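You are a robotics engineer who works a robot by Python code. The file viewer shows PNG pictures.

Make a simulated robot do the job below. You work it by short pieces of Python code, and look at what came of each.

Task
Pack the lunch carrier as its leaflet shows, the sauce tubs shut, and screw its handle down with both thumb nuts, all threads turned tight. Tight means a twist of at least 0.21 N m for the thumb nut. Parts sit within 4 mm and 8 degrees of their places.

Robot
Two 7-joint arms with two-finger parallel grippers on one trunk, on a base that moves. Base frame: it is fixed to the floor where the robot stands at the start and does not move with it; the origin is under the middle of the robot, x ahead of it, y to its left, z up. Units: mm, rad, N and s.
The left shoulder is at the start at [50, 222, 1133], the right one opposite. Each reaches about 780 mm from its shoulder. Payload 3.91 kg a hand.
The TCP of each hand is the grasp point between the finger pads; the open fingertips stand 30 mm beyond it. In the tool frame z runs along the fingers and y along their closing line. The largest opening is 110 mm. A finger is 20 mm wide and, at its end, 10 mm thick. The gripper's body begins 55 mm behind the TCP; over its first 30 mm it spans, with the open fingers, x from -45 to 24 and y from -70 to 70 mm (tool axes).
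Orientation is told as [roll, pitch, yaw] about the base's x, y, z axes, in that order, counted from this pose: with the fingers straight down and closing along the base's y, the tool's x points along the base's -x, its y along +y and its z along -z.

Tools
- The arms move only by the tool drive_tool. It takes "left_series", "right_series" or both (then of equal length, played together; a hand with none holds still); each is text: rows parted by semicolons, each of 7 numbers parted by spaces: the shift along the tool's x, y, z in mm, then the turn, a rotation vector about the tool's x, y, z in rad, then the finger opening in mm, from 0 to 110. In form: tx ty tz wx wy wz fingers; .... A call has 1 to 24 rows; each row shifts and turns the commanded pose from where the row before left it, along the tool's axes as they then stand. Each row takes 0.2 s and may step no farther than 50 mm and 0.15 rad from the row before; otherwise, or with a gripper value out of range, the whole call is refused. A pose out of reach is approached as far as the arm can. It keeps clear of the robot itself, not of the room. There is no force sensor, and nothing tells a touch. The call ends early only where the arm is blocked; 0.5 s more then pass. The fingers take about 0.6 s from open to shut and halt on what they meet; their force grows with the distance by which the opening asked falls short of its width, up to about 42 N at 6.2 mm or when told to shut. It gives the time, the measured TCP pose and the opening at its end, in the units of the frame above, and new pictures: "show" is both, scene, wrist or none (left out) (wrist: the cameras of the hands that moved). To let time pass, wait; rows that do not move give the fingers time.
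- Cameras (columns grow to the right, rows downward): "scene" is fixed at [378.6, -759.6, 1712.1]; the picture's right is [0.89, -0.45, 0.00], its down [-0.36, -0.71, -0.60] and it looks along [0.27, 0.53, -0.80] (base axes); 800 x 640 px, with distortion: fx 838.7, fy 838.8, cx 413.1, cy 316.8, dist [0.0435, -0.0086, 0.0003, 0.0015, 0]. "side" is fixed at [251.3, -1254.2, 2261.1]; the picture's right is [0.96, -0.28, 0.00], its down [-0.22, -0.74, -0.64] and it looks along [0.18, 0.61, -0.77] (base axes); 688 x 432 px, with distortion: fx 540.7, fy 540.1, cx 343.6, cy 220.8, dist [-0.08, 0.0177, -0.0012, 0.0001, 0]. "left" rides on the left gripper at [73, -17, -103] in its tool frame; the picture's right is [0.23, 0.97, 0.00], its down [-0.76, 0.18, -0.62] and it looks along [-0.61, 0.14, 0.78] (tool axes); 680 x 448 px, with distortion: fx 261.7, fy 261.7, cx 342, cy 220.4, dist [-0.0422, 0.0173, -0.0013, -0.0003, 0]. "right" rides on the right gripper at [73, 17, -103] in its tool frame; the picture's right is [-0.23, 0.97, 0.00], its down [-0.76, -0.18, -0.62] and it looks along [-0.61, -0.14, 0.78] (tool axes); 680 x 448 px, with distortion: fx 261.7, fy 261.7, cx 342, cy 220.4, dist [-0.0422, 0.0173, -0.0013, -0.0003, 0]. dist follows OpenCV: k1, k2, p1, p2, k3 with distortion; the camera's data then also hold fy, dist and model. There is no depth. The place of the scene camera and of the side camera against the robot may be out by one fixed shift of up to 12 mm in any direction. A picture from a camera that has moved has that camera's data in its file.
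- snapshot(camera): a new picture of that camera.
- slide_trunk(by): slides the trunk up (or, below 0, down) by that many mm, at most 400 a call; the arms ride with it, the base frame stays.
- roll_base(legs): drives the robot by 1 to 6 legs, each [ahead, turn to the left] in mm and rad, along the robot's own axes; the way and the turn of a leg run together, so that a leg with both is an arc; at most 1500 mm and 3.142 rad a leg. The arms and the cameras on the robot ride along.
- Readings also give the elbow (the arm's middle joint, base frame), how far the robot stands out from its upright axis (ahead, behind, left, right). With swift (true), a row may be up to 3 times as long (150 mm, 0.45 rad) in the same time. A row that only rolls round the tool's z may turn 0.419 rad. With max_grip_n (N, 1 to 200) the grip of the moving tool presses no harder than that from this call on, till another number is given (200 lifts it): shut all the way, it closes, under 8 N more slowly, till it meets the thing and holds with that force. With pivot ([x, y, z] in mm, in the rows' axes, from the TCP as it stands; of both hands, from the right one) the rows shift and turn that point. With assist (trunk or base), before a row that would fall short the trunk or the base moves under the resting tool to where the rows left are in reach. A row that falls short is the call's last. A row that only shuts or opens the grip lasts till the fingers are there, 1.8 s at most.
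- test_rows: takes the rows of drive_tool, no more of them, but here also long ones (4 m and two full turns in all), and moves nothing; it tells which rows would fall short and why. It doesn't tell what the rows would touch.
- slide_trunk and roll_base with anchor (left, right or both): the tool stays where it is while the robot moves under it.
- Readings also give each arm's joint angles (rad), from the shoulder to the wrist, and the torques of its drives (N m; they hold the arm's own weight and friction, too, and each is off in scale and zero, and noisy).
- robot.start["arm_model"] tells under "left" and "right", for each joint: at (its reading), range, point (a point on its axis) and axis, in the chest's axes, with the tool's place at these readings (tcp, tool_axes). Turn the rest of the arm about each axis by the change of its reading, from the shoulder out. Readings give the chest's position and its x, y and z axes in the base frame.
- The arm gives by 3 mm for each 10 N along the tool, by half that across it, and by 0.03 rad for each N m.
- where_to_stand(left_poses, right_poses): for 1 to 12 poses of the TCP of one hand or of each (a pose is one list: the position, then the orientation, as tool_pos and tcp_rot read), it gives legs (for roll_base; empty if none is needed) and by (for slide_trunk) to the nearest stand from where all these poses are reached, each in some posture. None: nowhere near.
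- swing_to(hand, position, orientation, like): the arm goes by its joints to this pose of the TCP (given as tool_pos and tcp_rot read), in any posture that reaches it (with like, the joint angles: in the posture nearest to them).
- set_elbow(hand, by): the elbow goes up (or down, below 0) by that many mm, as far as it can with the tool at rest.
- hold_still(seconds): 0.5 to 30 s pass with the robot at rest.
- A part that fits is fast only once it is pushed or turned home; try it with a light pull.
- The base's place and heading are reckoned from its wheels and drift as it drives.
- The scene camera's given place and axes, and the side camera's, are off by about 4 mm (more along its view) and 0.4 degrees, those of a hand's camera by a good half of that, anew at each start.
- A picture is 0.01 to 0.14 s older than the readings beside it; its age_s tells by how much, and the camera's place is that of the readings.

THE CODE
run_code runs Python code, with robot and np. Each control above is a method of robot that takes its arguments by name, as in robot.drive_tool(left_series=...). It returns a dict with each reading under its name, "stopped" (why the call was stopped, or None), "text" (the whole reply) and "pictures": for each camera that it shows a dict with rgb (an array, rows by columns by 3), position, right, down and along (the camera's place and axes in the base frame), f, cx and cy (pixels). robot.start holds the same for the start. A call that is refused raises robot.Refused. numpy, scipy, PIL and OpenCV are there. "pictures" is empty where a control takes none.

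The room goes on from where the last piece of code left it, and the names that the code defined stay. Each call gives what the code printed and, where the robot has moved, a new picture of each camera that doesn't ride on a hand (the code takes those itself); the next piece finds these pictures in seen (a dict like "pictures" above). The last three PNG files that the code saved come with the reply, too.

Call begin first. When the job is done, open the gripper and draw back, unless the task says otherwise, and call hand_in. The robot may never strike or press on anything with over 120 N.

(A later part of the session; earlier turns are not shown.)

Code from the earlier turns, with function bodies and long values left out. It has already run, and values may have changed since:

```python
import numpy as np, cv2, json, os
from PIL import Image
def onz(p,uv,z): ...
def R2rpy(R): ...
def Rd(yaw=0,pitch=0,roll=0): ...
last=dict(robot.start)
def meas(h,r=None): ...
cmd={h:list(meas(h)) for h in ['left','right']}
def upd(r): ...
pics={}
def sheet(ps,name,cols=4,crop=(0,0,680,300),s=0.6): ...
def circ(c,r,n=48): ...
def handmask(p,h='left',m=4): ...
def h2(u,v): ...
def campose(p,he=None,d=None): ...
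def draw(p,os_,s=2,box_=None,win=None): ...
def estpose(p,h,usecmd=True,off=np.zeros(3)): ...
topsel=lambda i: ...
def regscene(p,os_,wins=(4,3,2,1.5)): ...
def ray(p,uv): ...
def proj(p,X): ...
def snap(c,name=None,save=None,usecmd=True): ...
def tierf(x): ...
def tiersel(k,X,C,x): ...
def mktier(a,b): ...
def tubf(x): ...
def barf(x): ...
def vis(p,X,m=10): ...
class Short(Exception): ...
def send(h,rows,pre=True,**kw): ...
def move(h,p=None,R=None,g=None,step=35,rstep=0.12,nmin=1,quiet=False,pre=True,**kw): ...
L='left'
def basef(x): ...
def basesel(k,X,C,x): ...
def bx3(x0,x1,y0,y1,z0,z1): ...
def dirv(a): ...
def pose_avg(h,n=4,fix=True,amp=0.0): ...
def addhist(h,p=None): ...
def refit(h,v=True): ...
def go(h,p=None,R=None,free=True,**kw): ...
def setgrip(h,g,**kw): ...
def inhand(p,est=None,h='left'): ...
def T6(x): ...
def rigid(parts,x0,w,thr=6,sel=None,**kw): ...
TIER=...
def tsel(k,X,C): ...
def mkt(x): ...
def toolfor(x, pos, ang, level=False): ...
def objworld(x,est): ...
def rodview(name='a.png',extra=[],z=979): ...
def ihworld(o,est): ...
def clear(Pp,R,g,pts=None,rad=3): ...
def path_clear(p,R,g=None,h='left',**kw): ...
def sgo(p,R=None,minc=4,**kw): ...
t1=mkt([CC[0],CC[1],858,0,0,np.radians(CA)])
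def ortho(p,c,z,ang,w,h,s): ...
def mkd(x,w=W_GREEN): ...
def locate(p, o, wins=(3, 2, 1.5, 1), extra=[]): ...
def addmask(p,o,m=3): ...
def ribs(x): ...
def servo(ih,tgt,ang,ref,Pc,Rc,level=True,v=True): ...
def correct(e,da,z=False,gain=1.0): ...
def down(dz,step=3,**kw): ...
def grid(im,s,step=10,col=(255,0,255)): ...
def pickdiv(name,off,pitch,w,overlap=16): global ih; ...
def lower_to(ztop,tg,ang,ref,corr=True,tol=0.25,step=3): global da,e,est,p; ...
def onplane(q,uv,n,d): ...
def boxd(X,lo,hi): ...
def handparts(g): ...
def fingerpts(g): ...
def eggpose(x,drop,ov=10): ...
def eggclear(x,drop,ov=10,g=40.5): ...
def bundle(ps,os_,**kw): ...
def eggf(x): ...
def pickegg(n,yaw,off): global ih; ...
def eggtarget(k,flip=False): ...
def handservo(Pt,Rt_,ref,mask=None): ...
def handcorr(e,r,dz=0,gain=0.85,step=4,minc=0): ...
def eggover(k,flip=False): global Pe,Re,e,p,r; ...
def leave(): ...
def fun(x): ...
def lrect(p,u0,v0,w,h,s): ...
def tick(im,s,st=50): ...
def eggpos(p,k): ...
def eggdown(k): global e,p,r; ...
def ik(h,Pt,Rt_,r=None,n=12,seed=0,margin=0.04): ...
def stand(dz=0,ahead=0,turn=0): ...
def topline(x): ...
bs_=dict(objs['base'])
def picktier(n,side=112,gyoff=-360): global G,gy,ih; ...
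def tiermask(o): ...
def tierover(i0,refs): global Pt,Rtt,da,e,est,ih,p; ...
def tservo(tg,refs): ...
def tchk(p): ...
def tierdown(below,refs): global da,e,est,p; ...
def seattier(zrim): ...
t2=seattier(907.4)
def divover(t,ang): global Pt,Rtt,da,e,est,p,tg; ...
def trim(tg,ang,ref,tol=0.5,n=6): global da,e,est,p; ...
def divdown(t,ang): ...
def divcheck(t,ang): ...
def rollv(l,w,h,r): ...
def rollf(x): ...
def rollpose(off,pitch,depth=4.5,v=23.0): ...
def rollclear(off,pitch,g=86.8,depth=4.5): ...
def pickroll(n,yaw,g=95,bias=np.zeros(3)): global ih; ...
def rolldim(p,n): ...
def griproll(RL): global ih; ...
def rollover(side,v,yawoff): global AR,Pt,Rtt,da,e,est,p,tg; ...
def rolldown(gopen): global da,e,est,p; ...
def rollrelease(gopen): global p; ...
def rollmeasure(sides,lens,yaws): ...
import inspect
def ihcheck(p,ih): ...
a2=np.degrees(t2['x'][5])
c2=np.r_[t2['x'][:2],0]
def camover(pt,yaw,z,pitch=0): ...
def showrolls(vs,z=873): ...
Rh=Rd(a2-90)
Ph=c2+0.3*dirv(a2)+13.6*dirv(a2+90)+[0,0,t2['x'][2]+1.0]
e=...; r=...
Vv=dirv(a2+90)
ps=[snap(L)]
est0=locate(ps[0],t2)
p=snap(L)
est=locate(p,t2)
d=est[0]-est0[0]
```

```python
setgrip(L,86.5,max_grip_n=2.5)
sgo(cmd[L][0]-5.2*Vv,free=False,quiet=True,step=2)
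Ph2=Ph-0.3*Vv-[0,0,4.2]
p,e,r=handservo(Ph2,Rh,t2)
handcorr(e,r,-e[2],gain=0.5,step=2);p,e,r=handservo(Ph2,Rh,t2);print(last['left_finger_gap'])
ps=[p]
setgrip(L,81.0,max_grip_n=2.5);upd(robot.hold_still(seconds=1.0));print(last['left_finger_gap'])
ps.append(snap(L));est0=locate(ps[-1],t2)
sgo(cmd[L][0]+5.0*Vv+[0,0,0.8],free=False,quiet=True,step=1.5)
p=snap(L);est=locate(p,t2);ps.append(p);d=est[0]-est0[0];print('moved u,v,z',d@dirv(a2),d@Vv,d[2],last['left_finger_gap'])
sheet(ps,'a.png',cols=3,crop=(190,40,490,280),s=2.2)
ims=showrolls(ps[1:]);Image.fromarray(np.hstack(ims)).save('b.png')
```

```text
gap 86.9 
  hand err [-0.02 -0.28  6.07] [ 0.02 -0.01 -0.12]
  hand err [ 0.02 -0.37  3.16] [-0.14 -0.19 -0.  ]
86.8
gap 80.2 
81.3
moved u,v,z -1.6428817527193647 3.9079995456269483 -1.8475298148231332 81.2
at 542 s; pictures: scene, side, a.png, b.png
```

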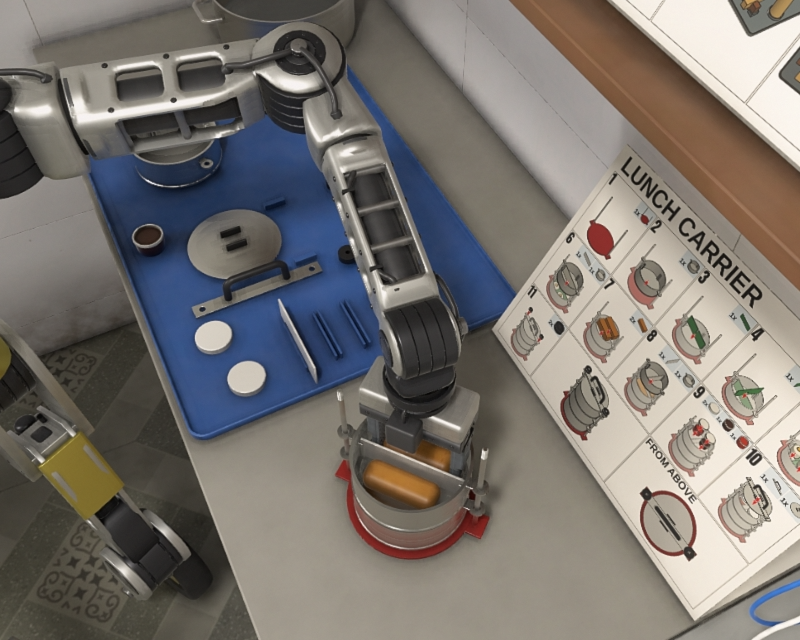

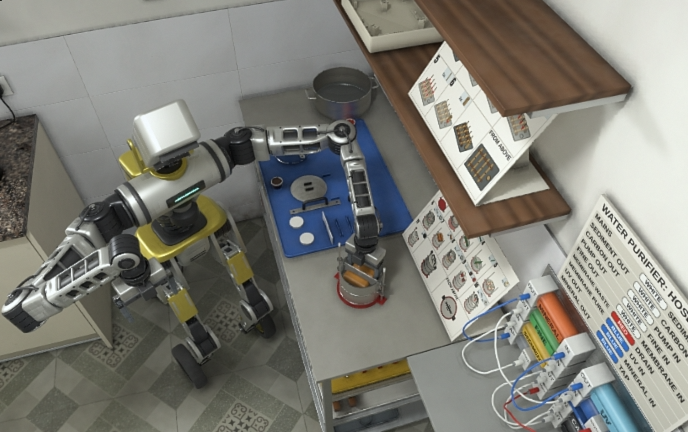

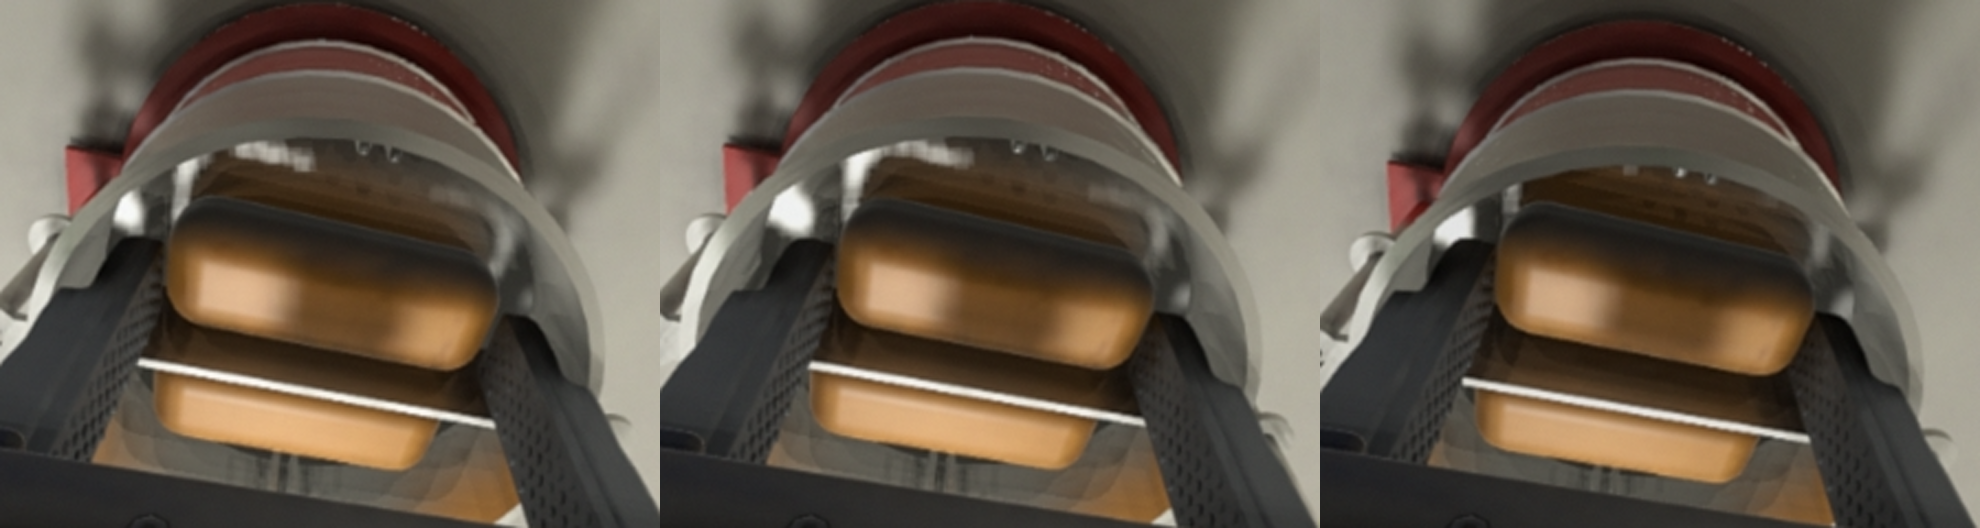

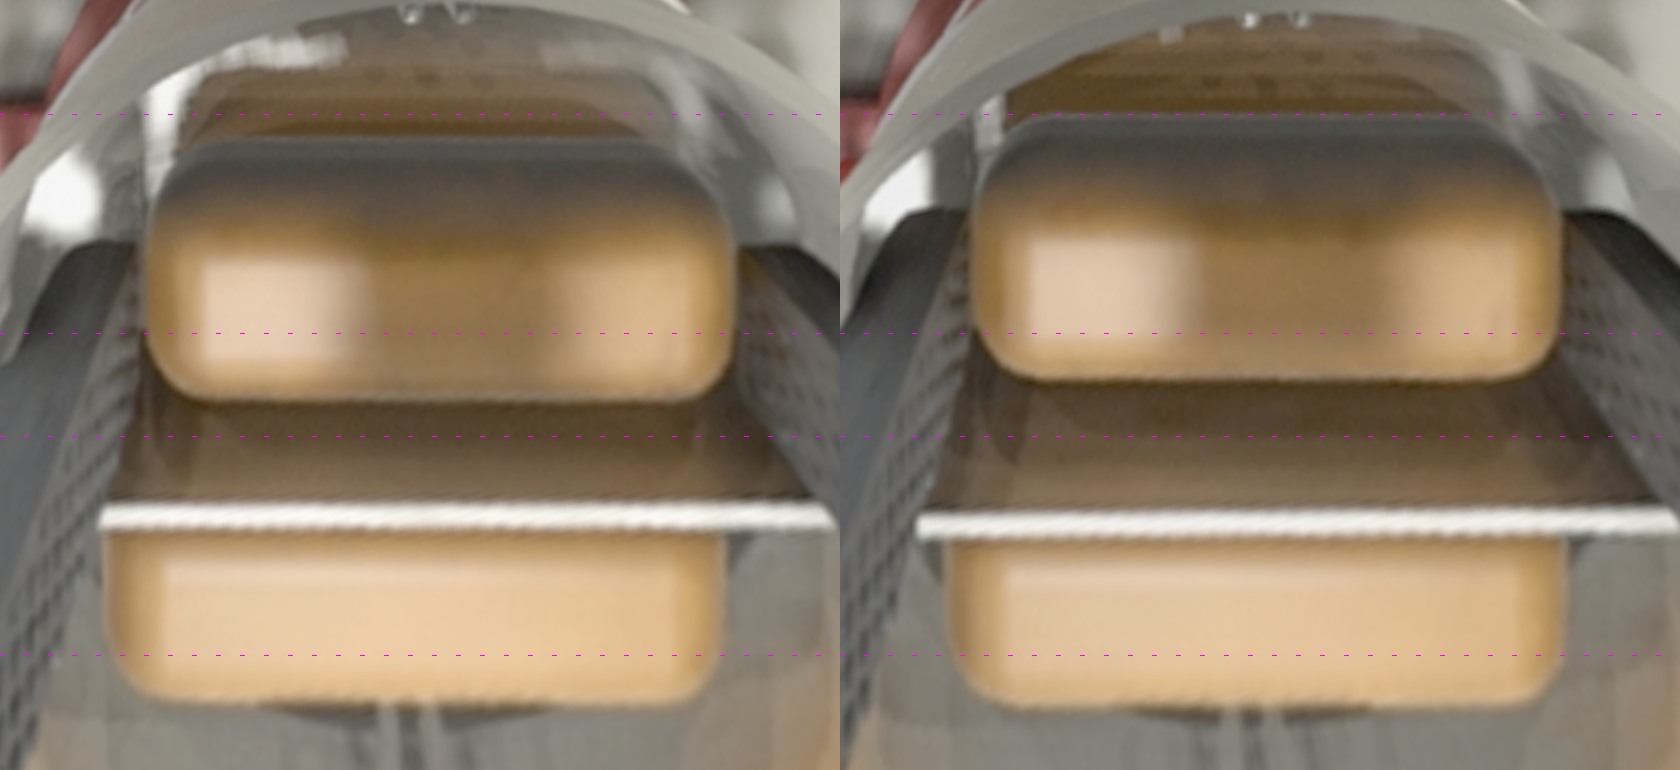

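```python
setgrip(L,84.5,max_grip_n=2.5);ps=[snap(L)]
down(-2.5,step=1.5);print(last['left_finger_gap'])
setgrip(L,88.0,max_grip_n=2.5);ps.append(snap(L))
down(-4,step=1.5);print(last['left_finger_gap'])
down(-10,step=3);down(-30,step=8);ps.append(snap(L))
sheet(ps,'b.png',cols=3,crop=(190,40,490,280),s=2.2)
vs=[]
for yaw,du in ((-142,0),(-232,30)):
    pt=c2+12*dirv(a2+90)+du*dirv(a2)
    P_,R_=camover(pt,yaw,1025,30)
    sgo([cmd[L][0][0],cmd[L][0][1],1025],quiet=True,g=110)
    sgo(P_,R_,quiet=True);q=snap(L);locate(q,t2);vs.append(q);print(campose(q)[0],q['d'][:3])
Image.fromarray(np.hstack(showrolls(vs))).save('a.png')
```

```text
gap 82.4 
82.5
gap 84.0 
84.0
[ 573.61 -384.27 1150.07] [-0.8   1.    0.28]
[ 593.74 -410.25 1150.18] [ 0.11 -0.25  0.51]
at 556 s; pictures: scene, side, b.png, a.png
```

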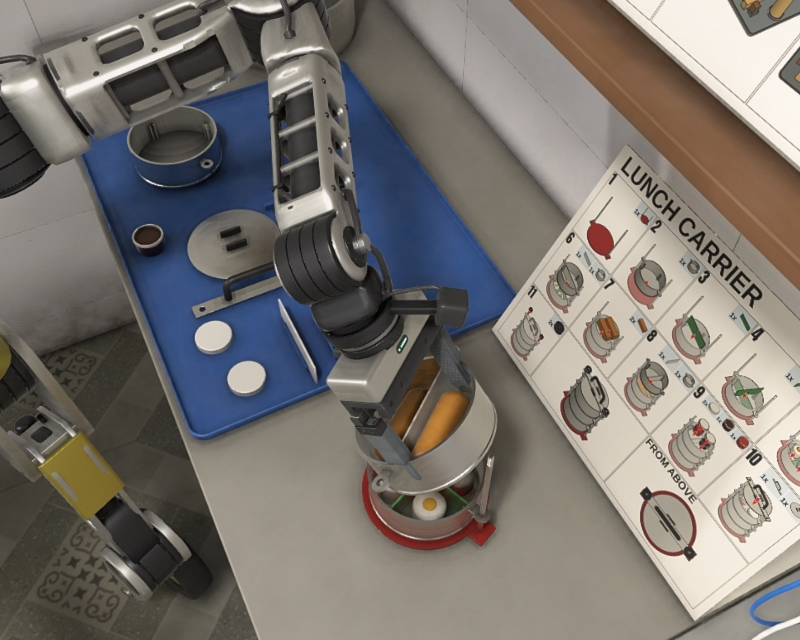

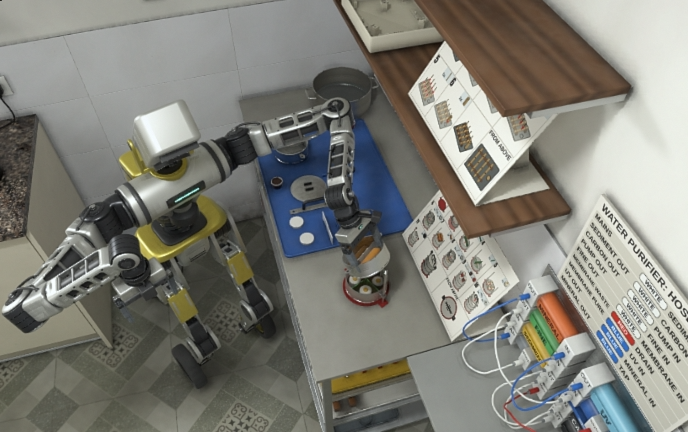

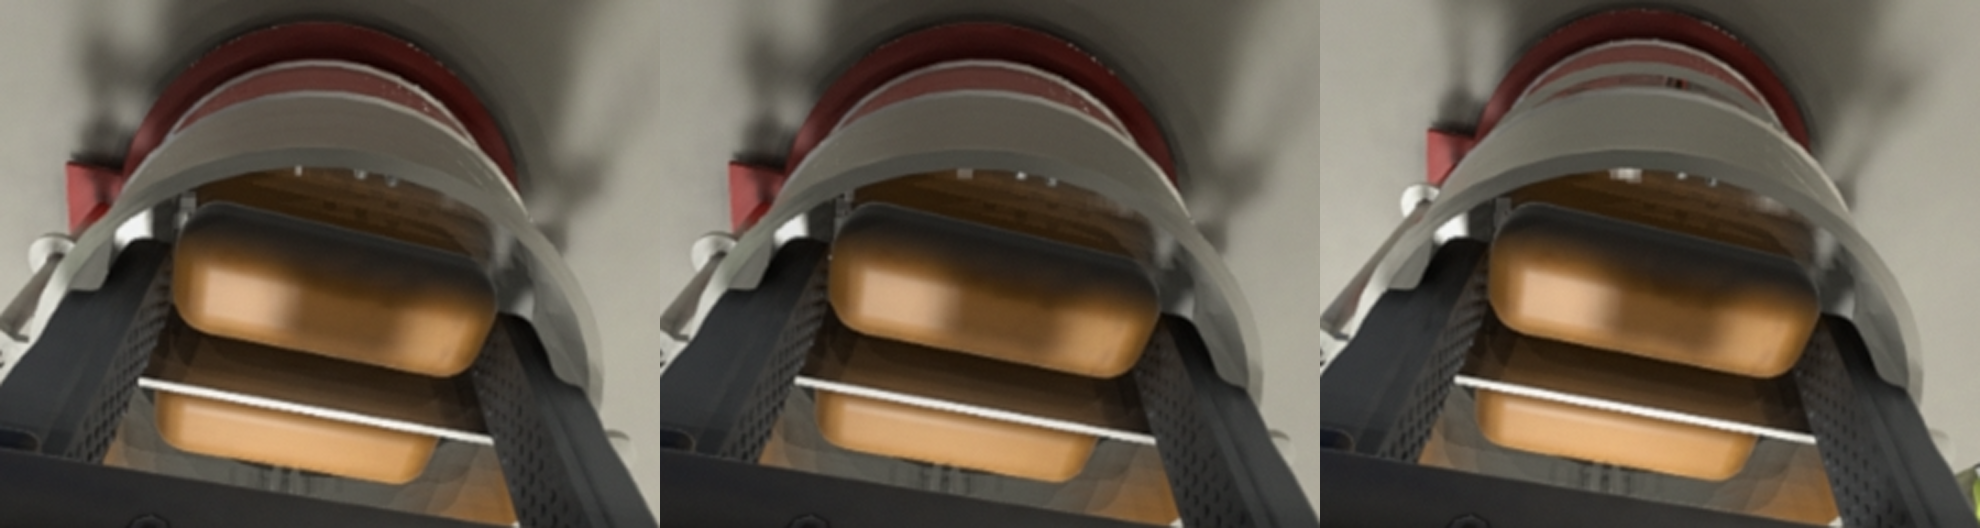

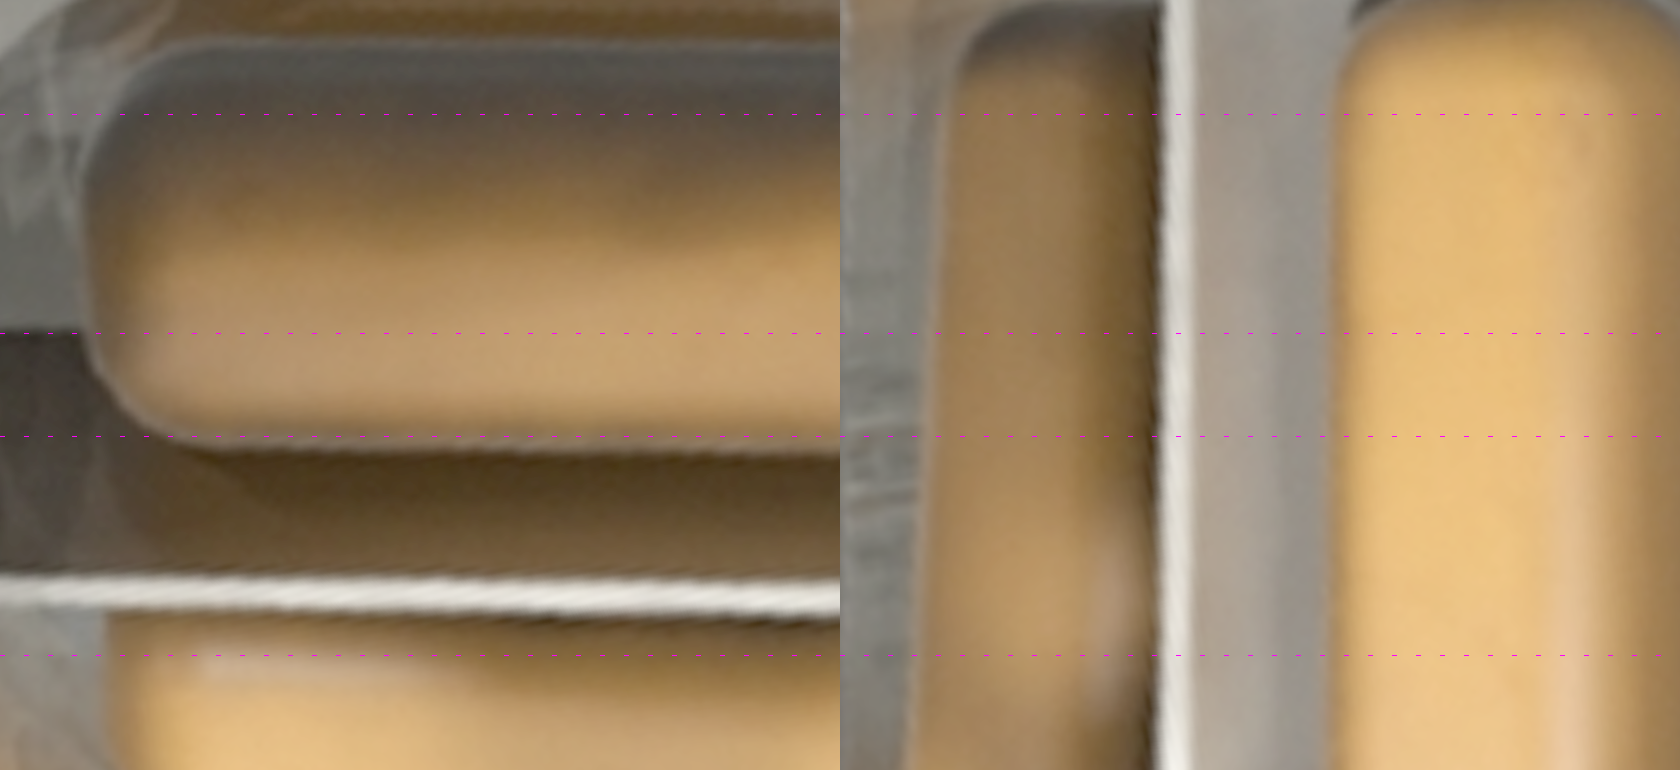

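```python
p=snap(L,'hang');s=snap('scene','hang_s');sd=snap('side','hang_d')
print(last['left_finger_gap'],cmd[L][0],np.degrees(R2rpy(cmd[L][1])),meas(L)[0],np.degrees(R2rpy(meas(L)[1])),p['est'][0])
Image.fromarray(cv2.resize(p['rgb'],None,fx=2.5,fy=2.5,interpolation=cv2.INTER_CUBIC)).save('a.png')
Image.fromarray(draw(s,[bs_,t1],s=5,box_=(310,320,540,570))).save('b.png')
Image.fromarray(cv2.resize(sd['rgb'][200:320,315:425],None,fx=8,fy=8,interpolation=cv2.INTER_CUBIC)).save('c.png')
```

```text
100.4 [ 572.12 -409.18 1024.92] [ -0.01  30.   127.99] [ 572.3 -410.3 1021.9] [ -0.23  29.91 127.83] [ 572.49 -409.87 1022.92]
at 558 s; pictures: a.png, b.png, c.png
```

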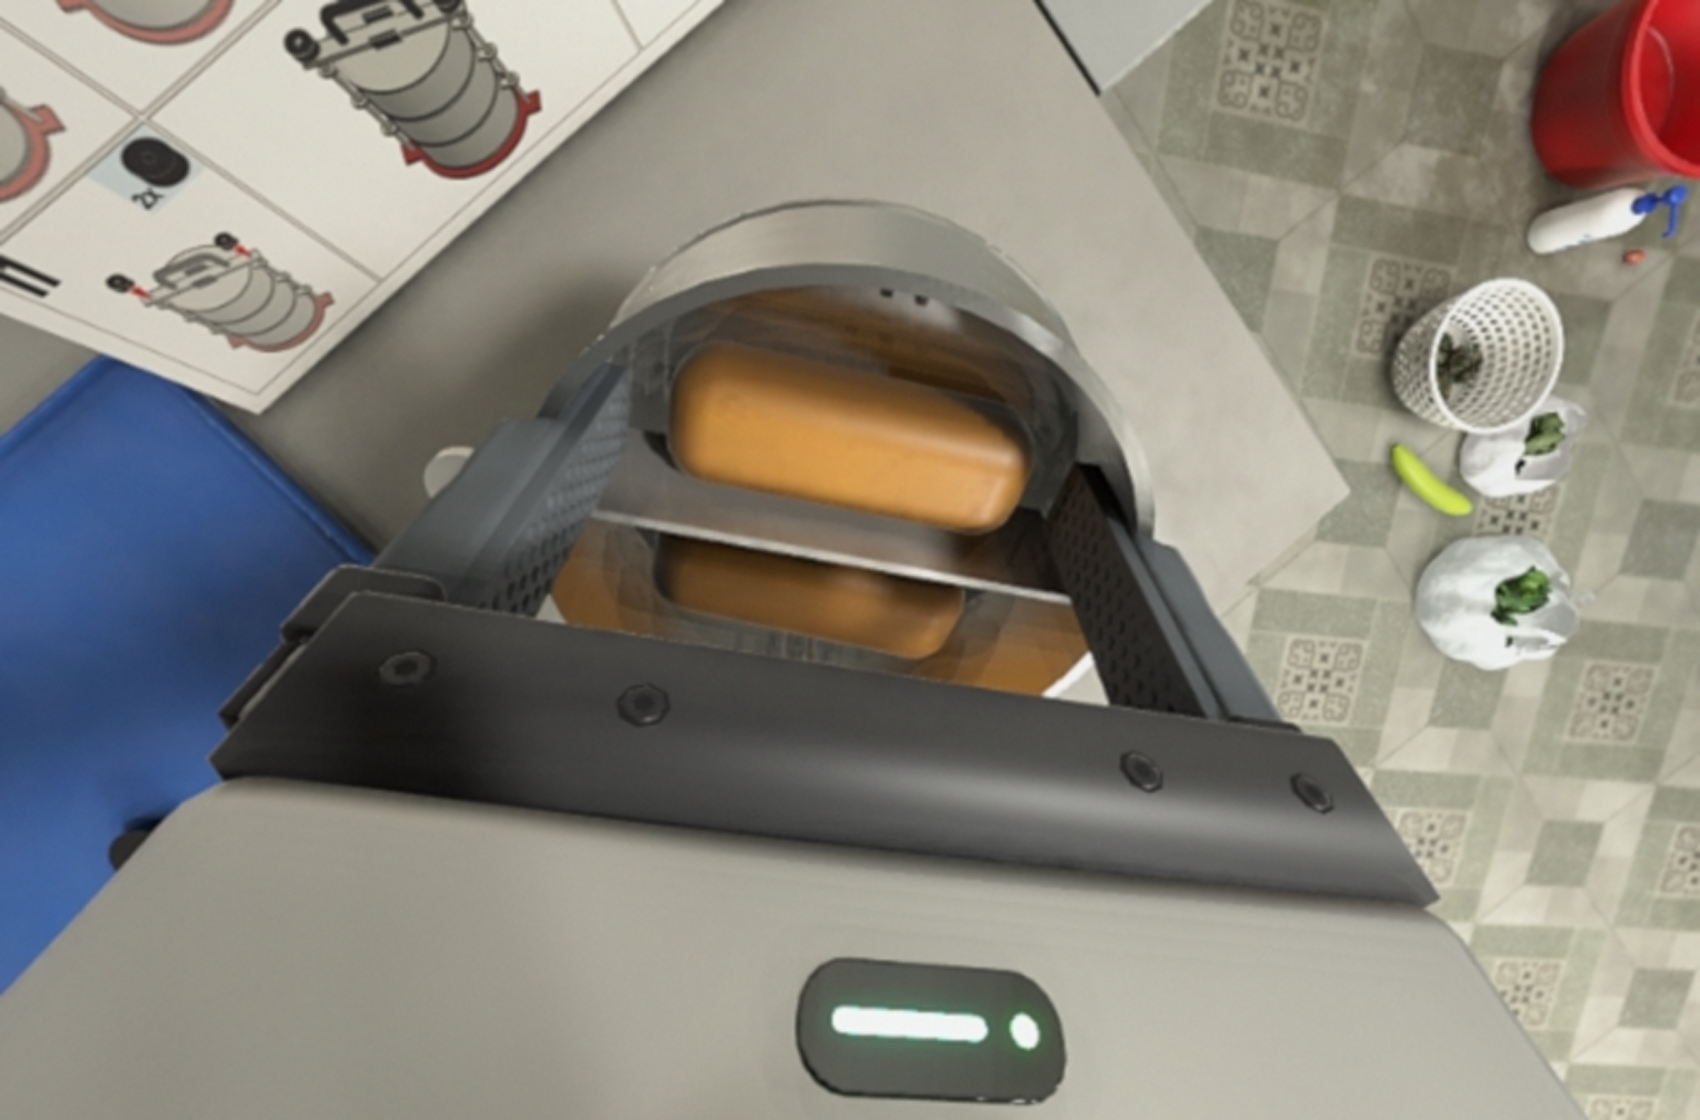

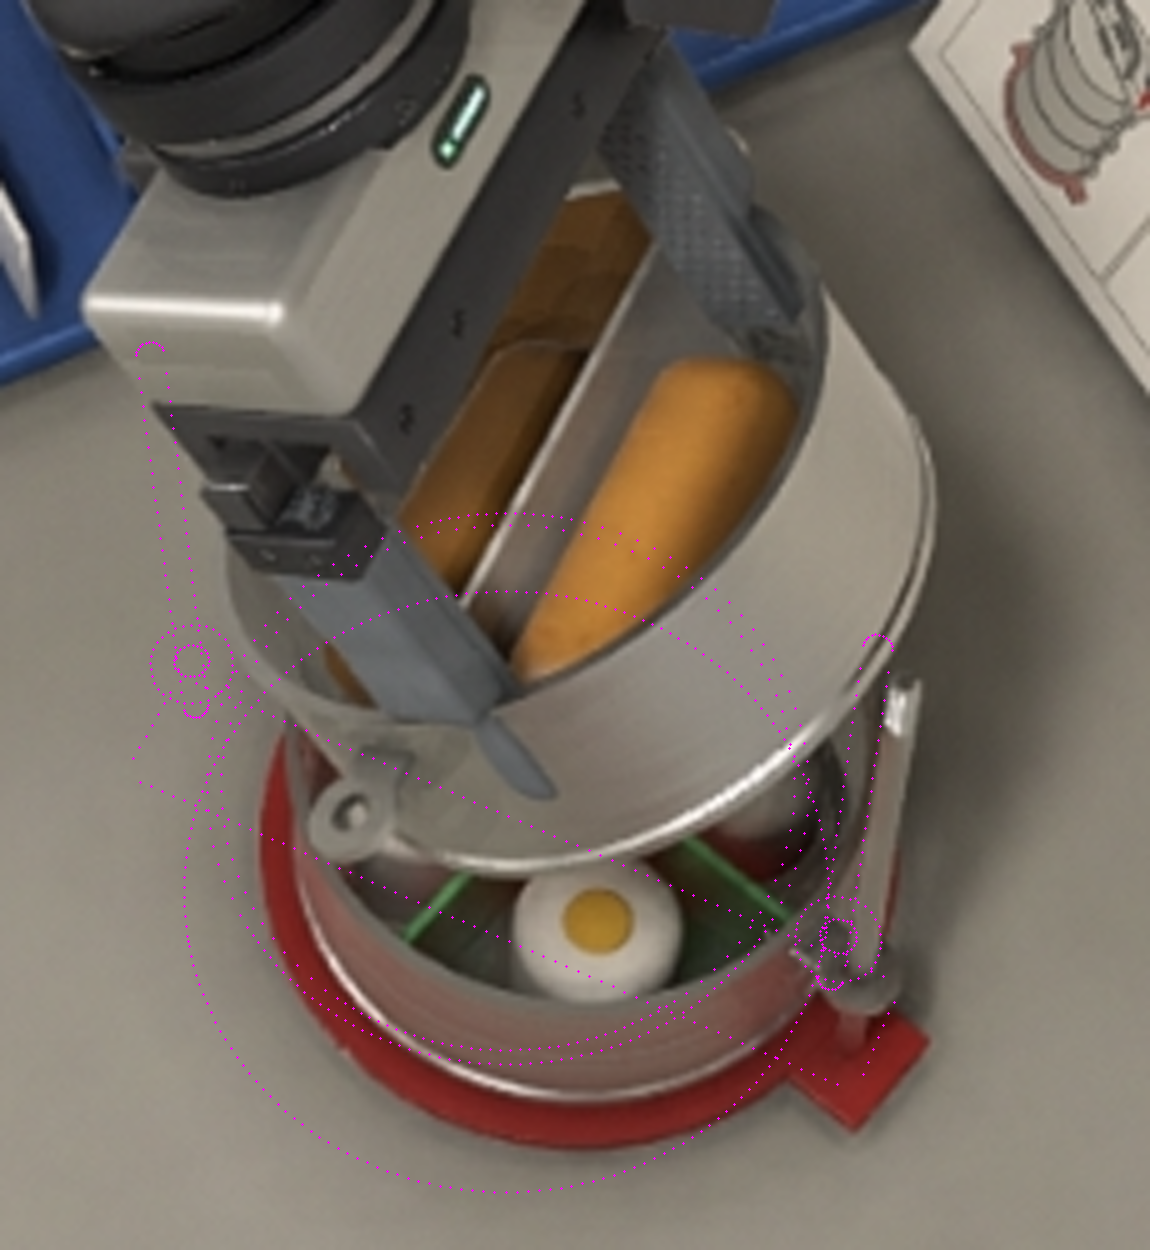

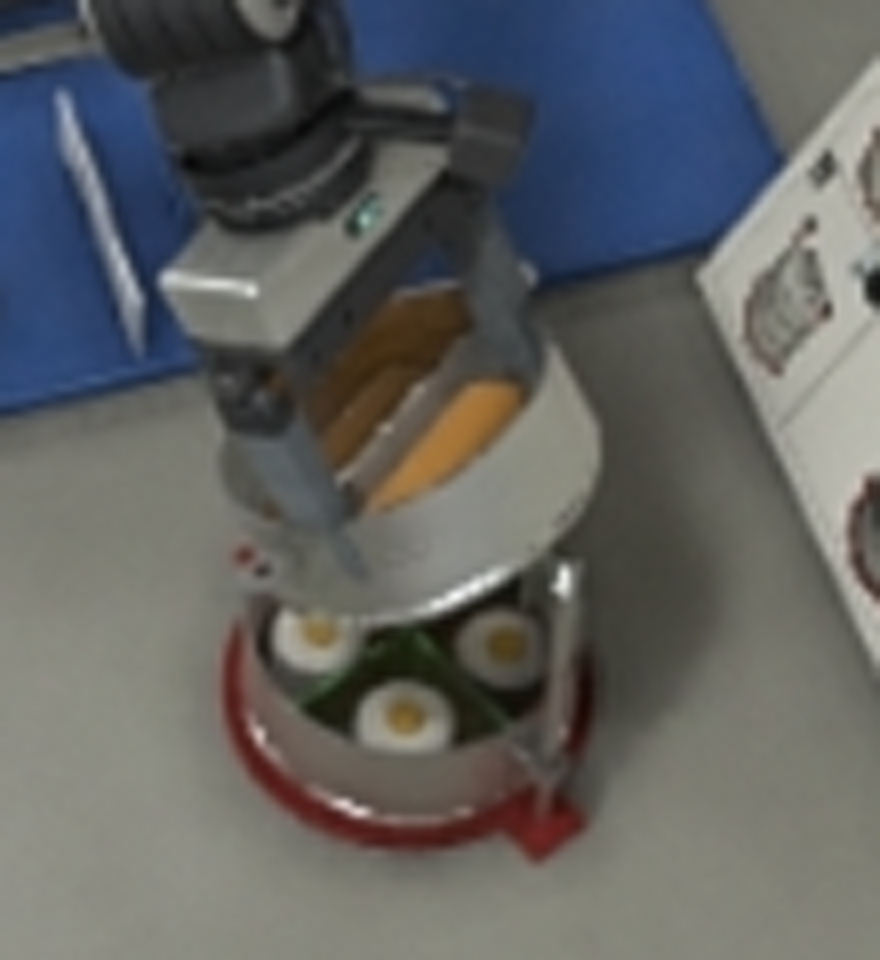

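```python
print(bs_['x'],{k:v for k,v in bs_.items() if k!='x'},[np.ptp(a,axis=0).round(1) for a in TIER],[a.mean(0).round(1) for a in TIER])
```

```text
[ 565.52 -392.16   -0.91  806.     74.08   79.    979.12    2.83   91.93   28.04] {'f': <function basef at 0x7f85637832e0>, 'w': [(1, -1, 0), (1, -1, 0), None, None], 'thr': 8, 'sel': <function <lambda> at 0x7f85636d2520>, 'fix': [4, 5, 6, 7, 8, 9]} [array([132.2, 132.2,   0. ]), array([126., 126.,   0.]), array([18.5, 18.5,  2.9]), array([18.5, 18.5,  2.9]), array([8., 8., 0.]), array([8., 8., 0.])] [array([-0., -0.,  0.]), array([-0., -0.,  0.]), array([ 79. ,  -0. , -10.7]), array([-79. ,  -0. , -10.7]), array([79. , -0. , -9.3]), array([-79. ,  -0. ,  -9.3])]
at 558 s; pictures: none, as the robot has not moved
```

```python
p=pics['hang'];s=pics['hang_s']
tab=onz(s,[310+868/5,320+1087/5],806);print('tab',tab)
ctr=onz(s,[310+580/5,320+850/5],806);print('ctr',ctr, np.degrees(np.arctan2(*(tab-ctr)[1::-1])))
b1=dict(bs_);b1['x']=bs_['x'].copy();b1['x'][:2]=ctr[:2];b1['x'][2]=np.arctan2(*(tab-ctr)[1::-1]);b1['fix']=[3,4,5,6,7,8,9]
b1['sel']=lambda k,X,C,x: basesel(k,X,C,x)&(k!=3)&(proj(s,X)[:,1]>470)
bundle([s],[b1],wins=(6,4,2,1.5),poses=False);print(b1['x'][:2],np.degrees(b1['x'][2]),b1['x'][:2]-bs_['x'][:2])
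TB=TIER+[circ((0,0,-48),66.1,96)]
def mkt2(x): 
    return rigid(TB,x,None,5,lambda k,X,C:tsel(k,X,C) if k<6 else X[:,:2]@C[:2]>66*66+1500)
ih=mkt2([17,0,2,0,0,np.pi/2])
q=inhand(p);q['mask']=handmask(p,L,2);qs=inhand(s,p['est'])
bundle([q],[ih],wins=(10,6,4,2,1.5),poses=False);print(ih['x'][:3],np.degrees(ih['x'][3:]))
Image.fromarray(draw(q,[ih],s=4,box_=(150,60,500,300))).save('a.png')
Image.fromarray(draw(s,[b1,ihworld(ih,p['est'])],s=5,box_=(310,320,540,570))).save('b.png')
```

```text
tab [ 614.53 -474.1   806.  ]
ctr [ 583.99 -394.65  806.  ] -68.97856078376653
n 136 median |r| 0.143 inl 0.96
[ 585.13 -390.83] -68.0714507358052 [19.61  1.32]
n 121 median |r| 0.203 inl 0.94
[17.51  0.47 -2.2 ] [ 0.92  0.77 91.06]
at 558 s; pictures: a.png, b.png
```

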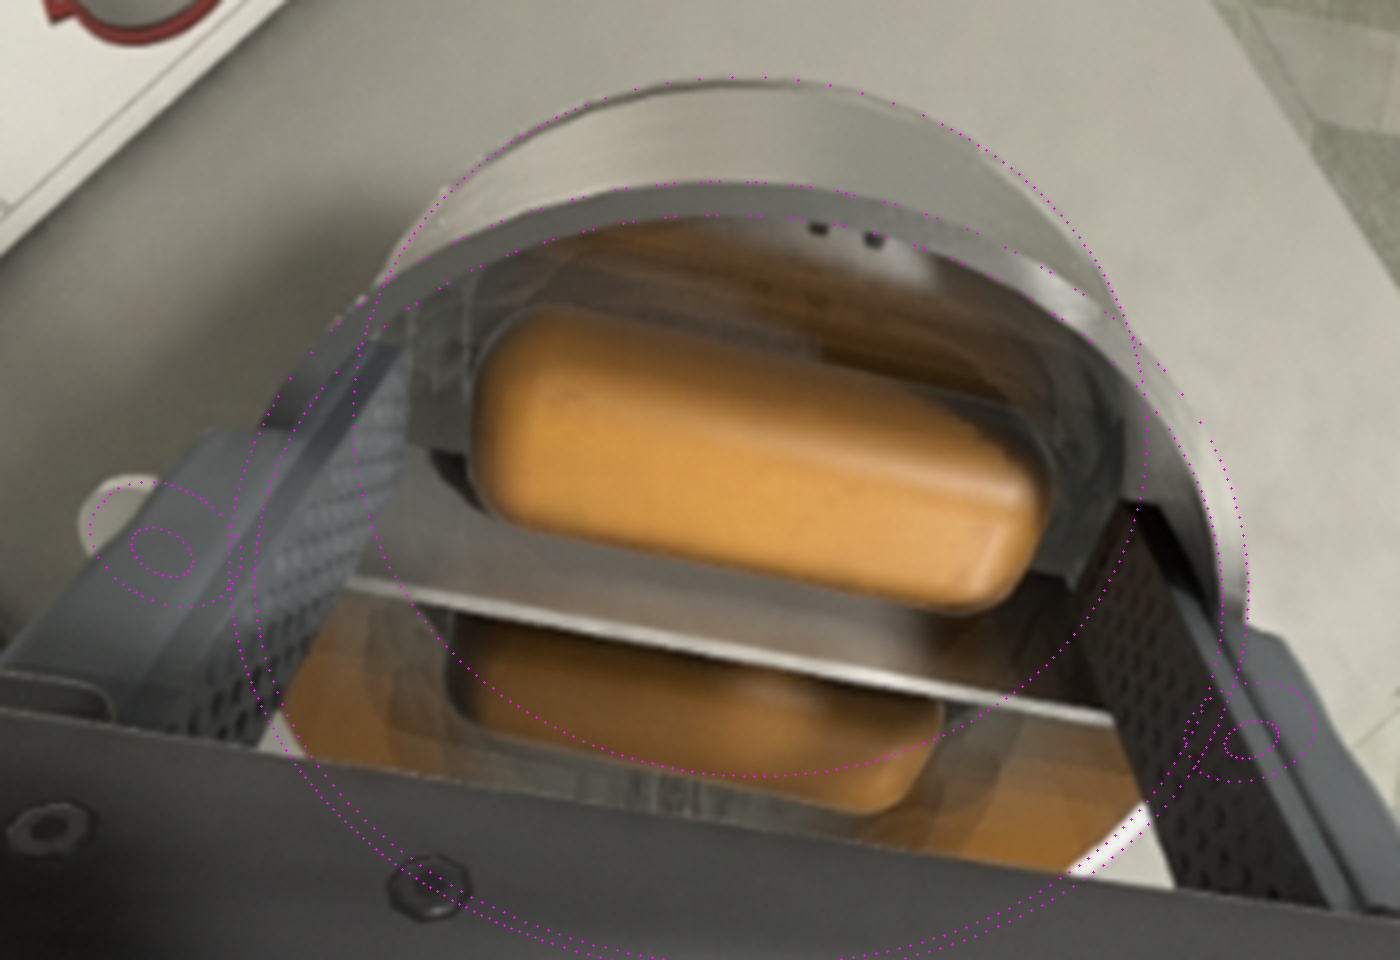

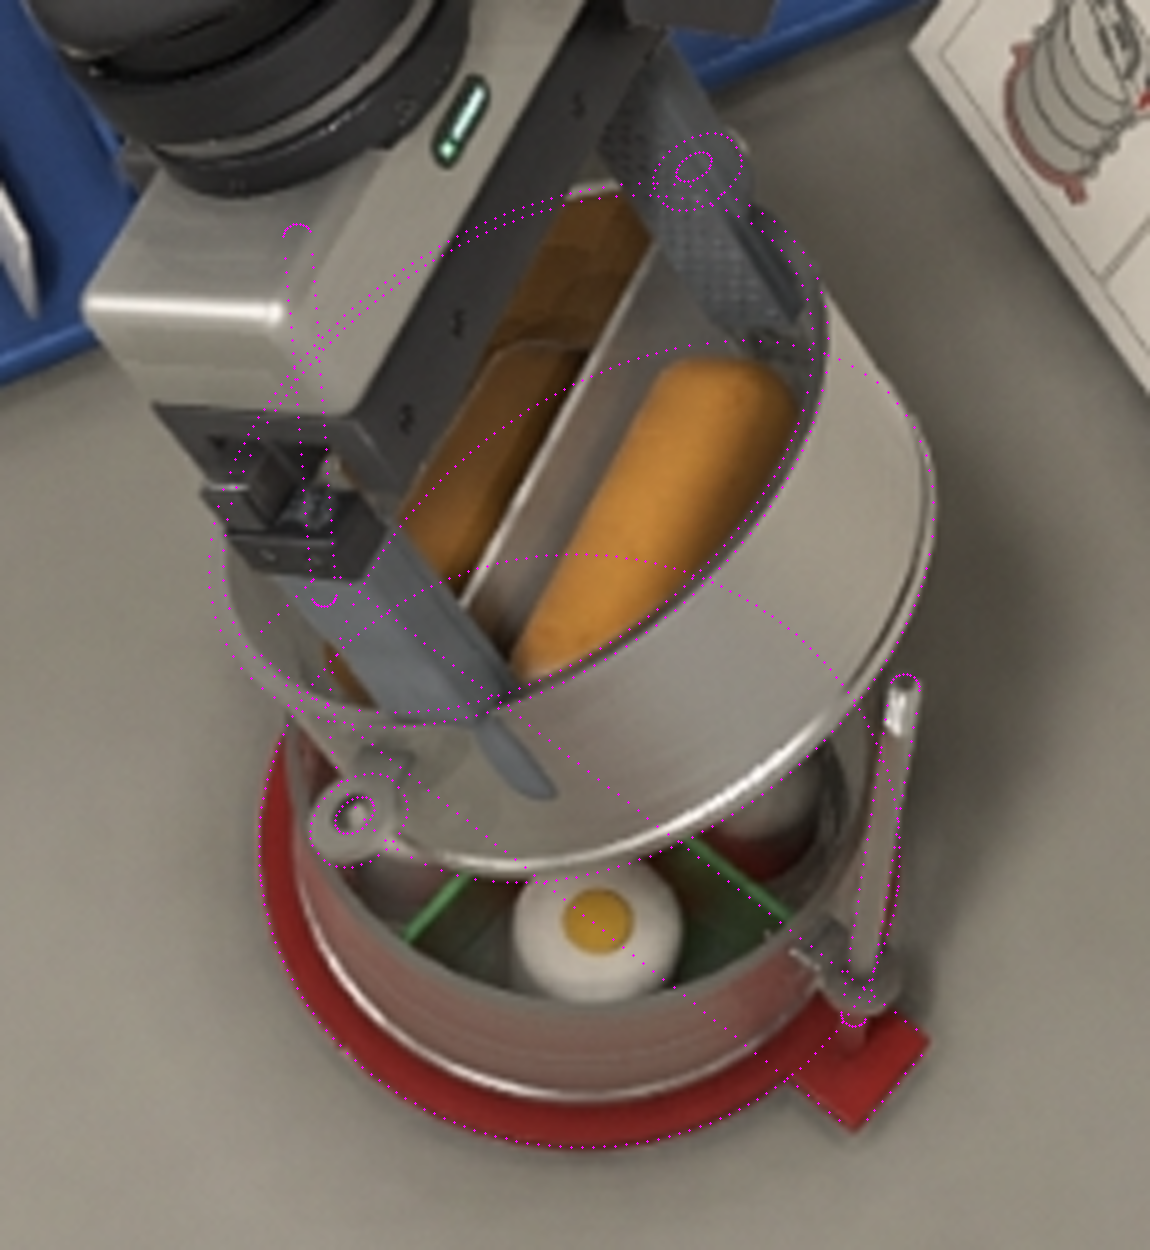

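```python
bs_old=dict(bs_);bs_old['x']=bs_['x'].copy();t1_old=t1['x'].copy();t2_old=t2['x'].copy()
bs_['x']=b1['x'].copy();CC=np.r_[b1['x'][:2],0];RC=CC.copy();CA=np.degrees(b1['x'][2]);U=dirv(CA)
def tierclear(est):
    c,Rr=objworld(ih['x'],est);out=[]
    for s_ in(1,-1):
        X=(CC+s_*79*U+np.arange(900,979.1,1.)[:,None]*[0,0,1]-c)@Rr
        d=np.maximum(np.hypot(X[:,0],X[:,1])-66.1,np.maximum(X[:,2],-48.5-X[:,2]))-3;out.append(round(d.min(),1))
    return out
est=p['est'];print([tierclear((est[0]+[0,0,dz],est[1])) for dz in(0,5,10,20,40)])
go(L,cmd[L][0]+[0,0,45],free=False,quiet=True,step=5)
go(L,cmd[L][0],Rd(-232),free=False,quiet=True,rstep=0.04)
print(last['left_finger_gap'],cmd[L][0])
p=snap(L);chk=mkt2(ih['x']);q=inhand(p);q['mask']=handmask(p,L,2);bundle([q],[chk],wins=(4,2,1.5),poses=False);print(chk['x'][:3],np.degrees(chk['x'][3:]))
Image.fromarray(draw(q,[chk],s=4,box_=(150,60,500,300))).save('a.png')
```

```text
[[np.float64(19.4), np.float64(19.0)], [np.float64(23.7), np.float64(21.2)], [np.float64(28.0), np.float64(23.5)], [np.float64(36.6), np.float64(28.1)], [np.float64(53.8), np.float64(37.4)]]
100.5 [ 572.12 -409.18 1069.92]
n 116 median |r| 0.232 inl 0.8
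[16.73  0.15 -0.65] [-0.8   0.52 89.98]
at 567 s; pictures: scene, side, a.png
```

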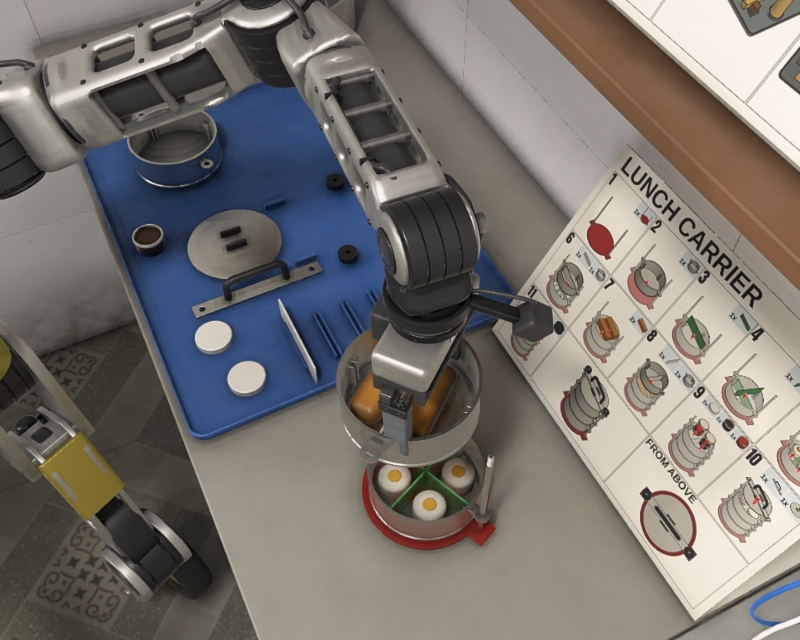

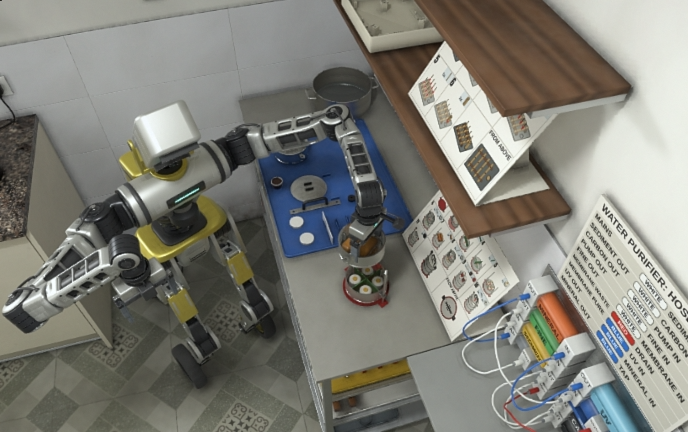

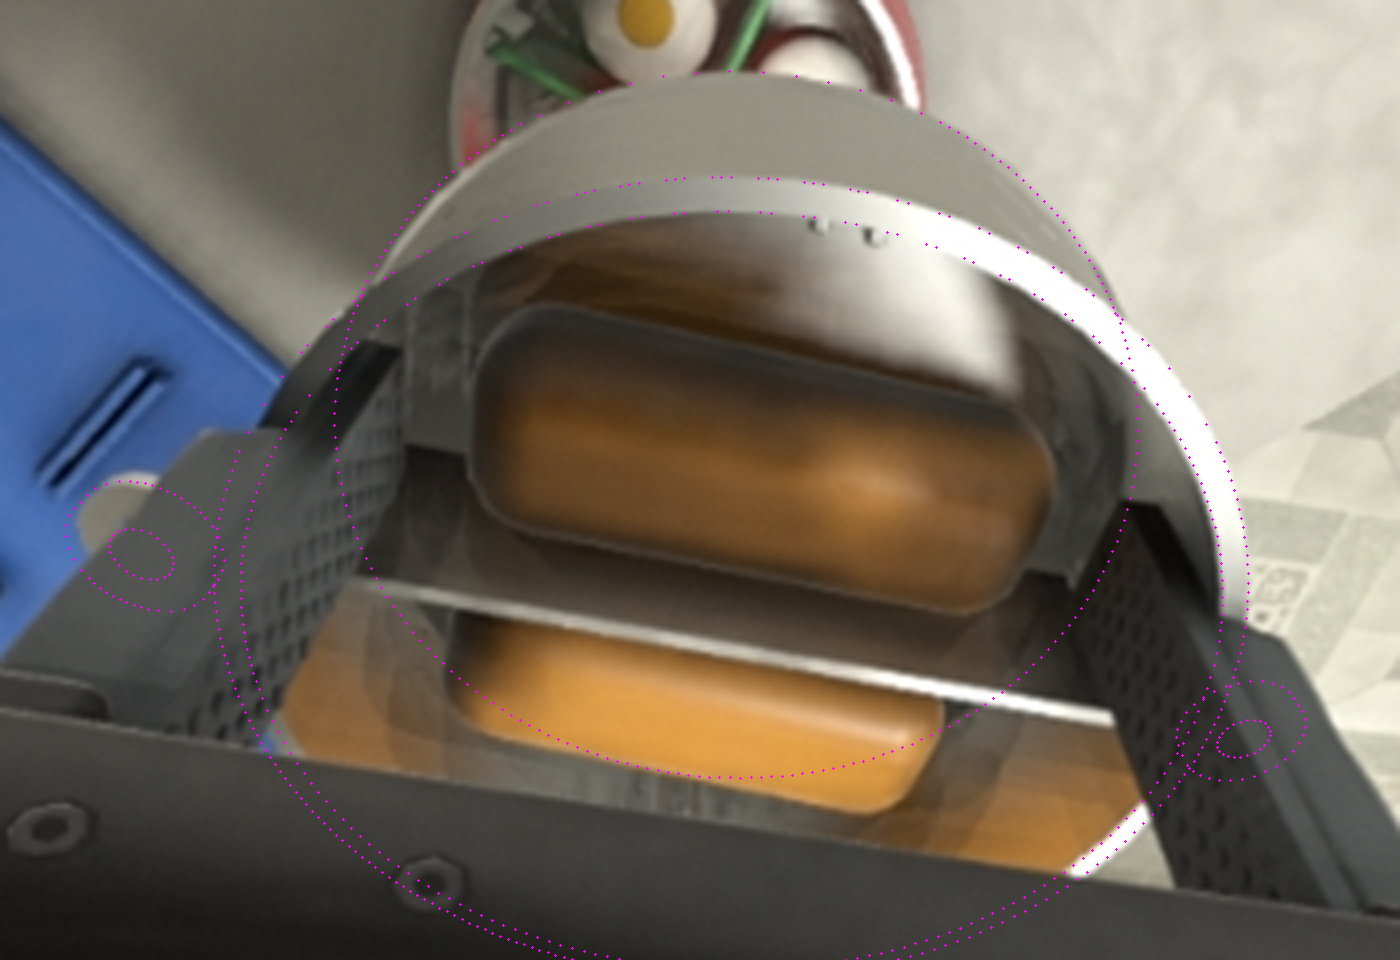

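```python
WV=[];SV=[]
for yaw,off in ((-232,95),(-195,95),(-158,95)):
    go(L,CC+off*dirv(yaw)+[0,0,1050],Rd(yaw),free=False,quiet=True,step=15,rstep=0.07)
    w=snap(L);s=snap('scene');s['est']=w['est'];WV.append(w);SV.append(s);print(cmd[L][0],last['left_finger_gap'])
sheet(WV,'a.png',cols=3,crop=(230,0,450,160),s=3)
sheet(SV,'b.png',cols=3,crop=(270,280,520,600),s=2.6)
```

```text
[ 526.65 -315.97 1050.  ] 100.7
[ 493.37 -366.25 1050.  ] 100.7
[ 497.05 -426.42 1050.  ] 100.7
at 578 s; pictures: scene, side, a.png, b.png
```

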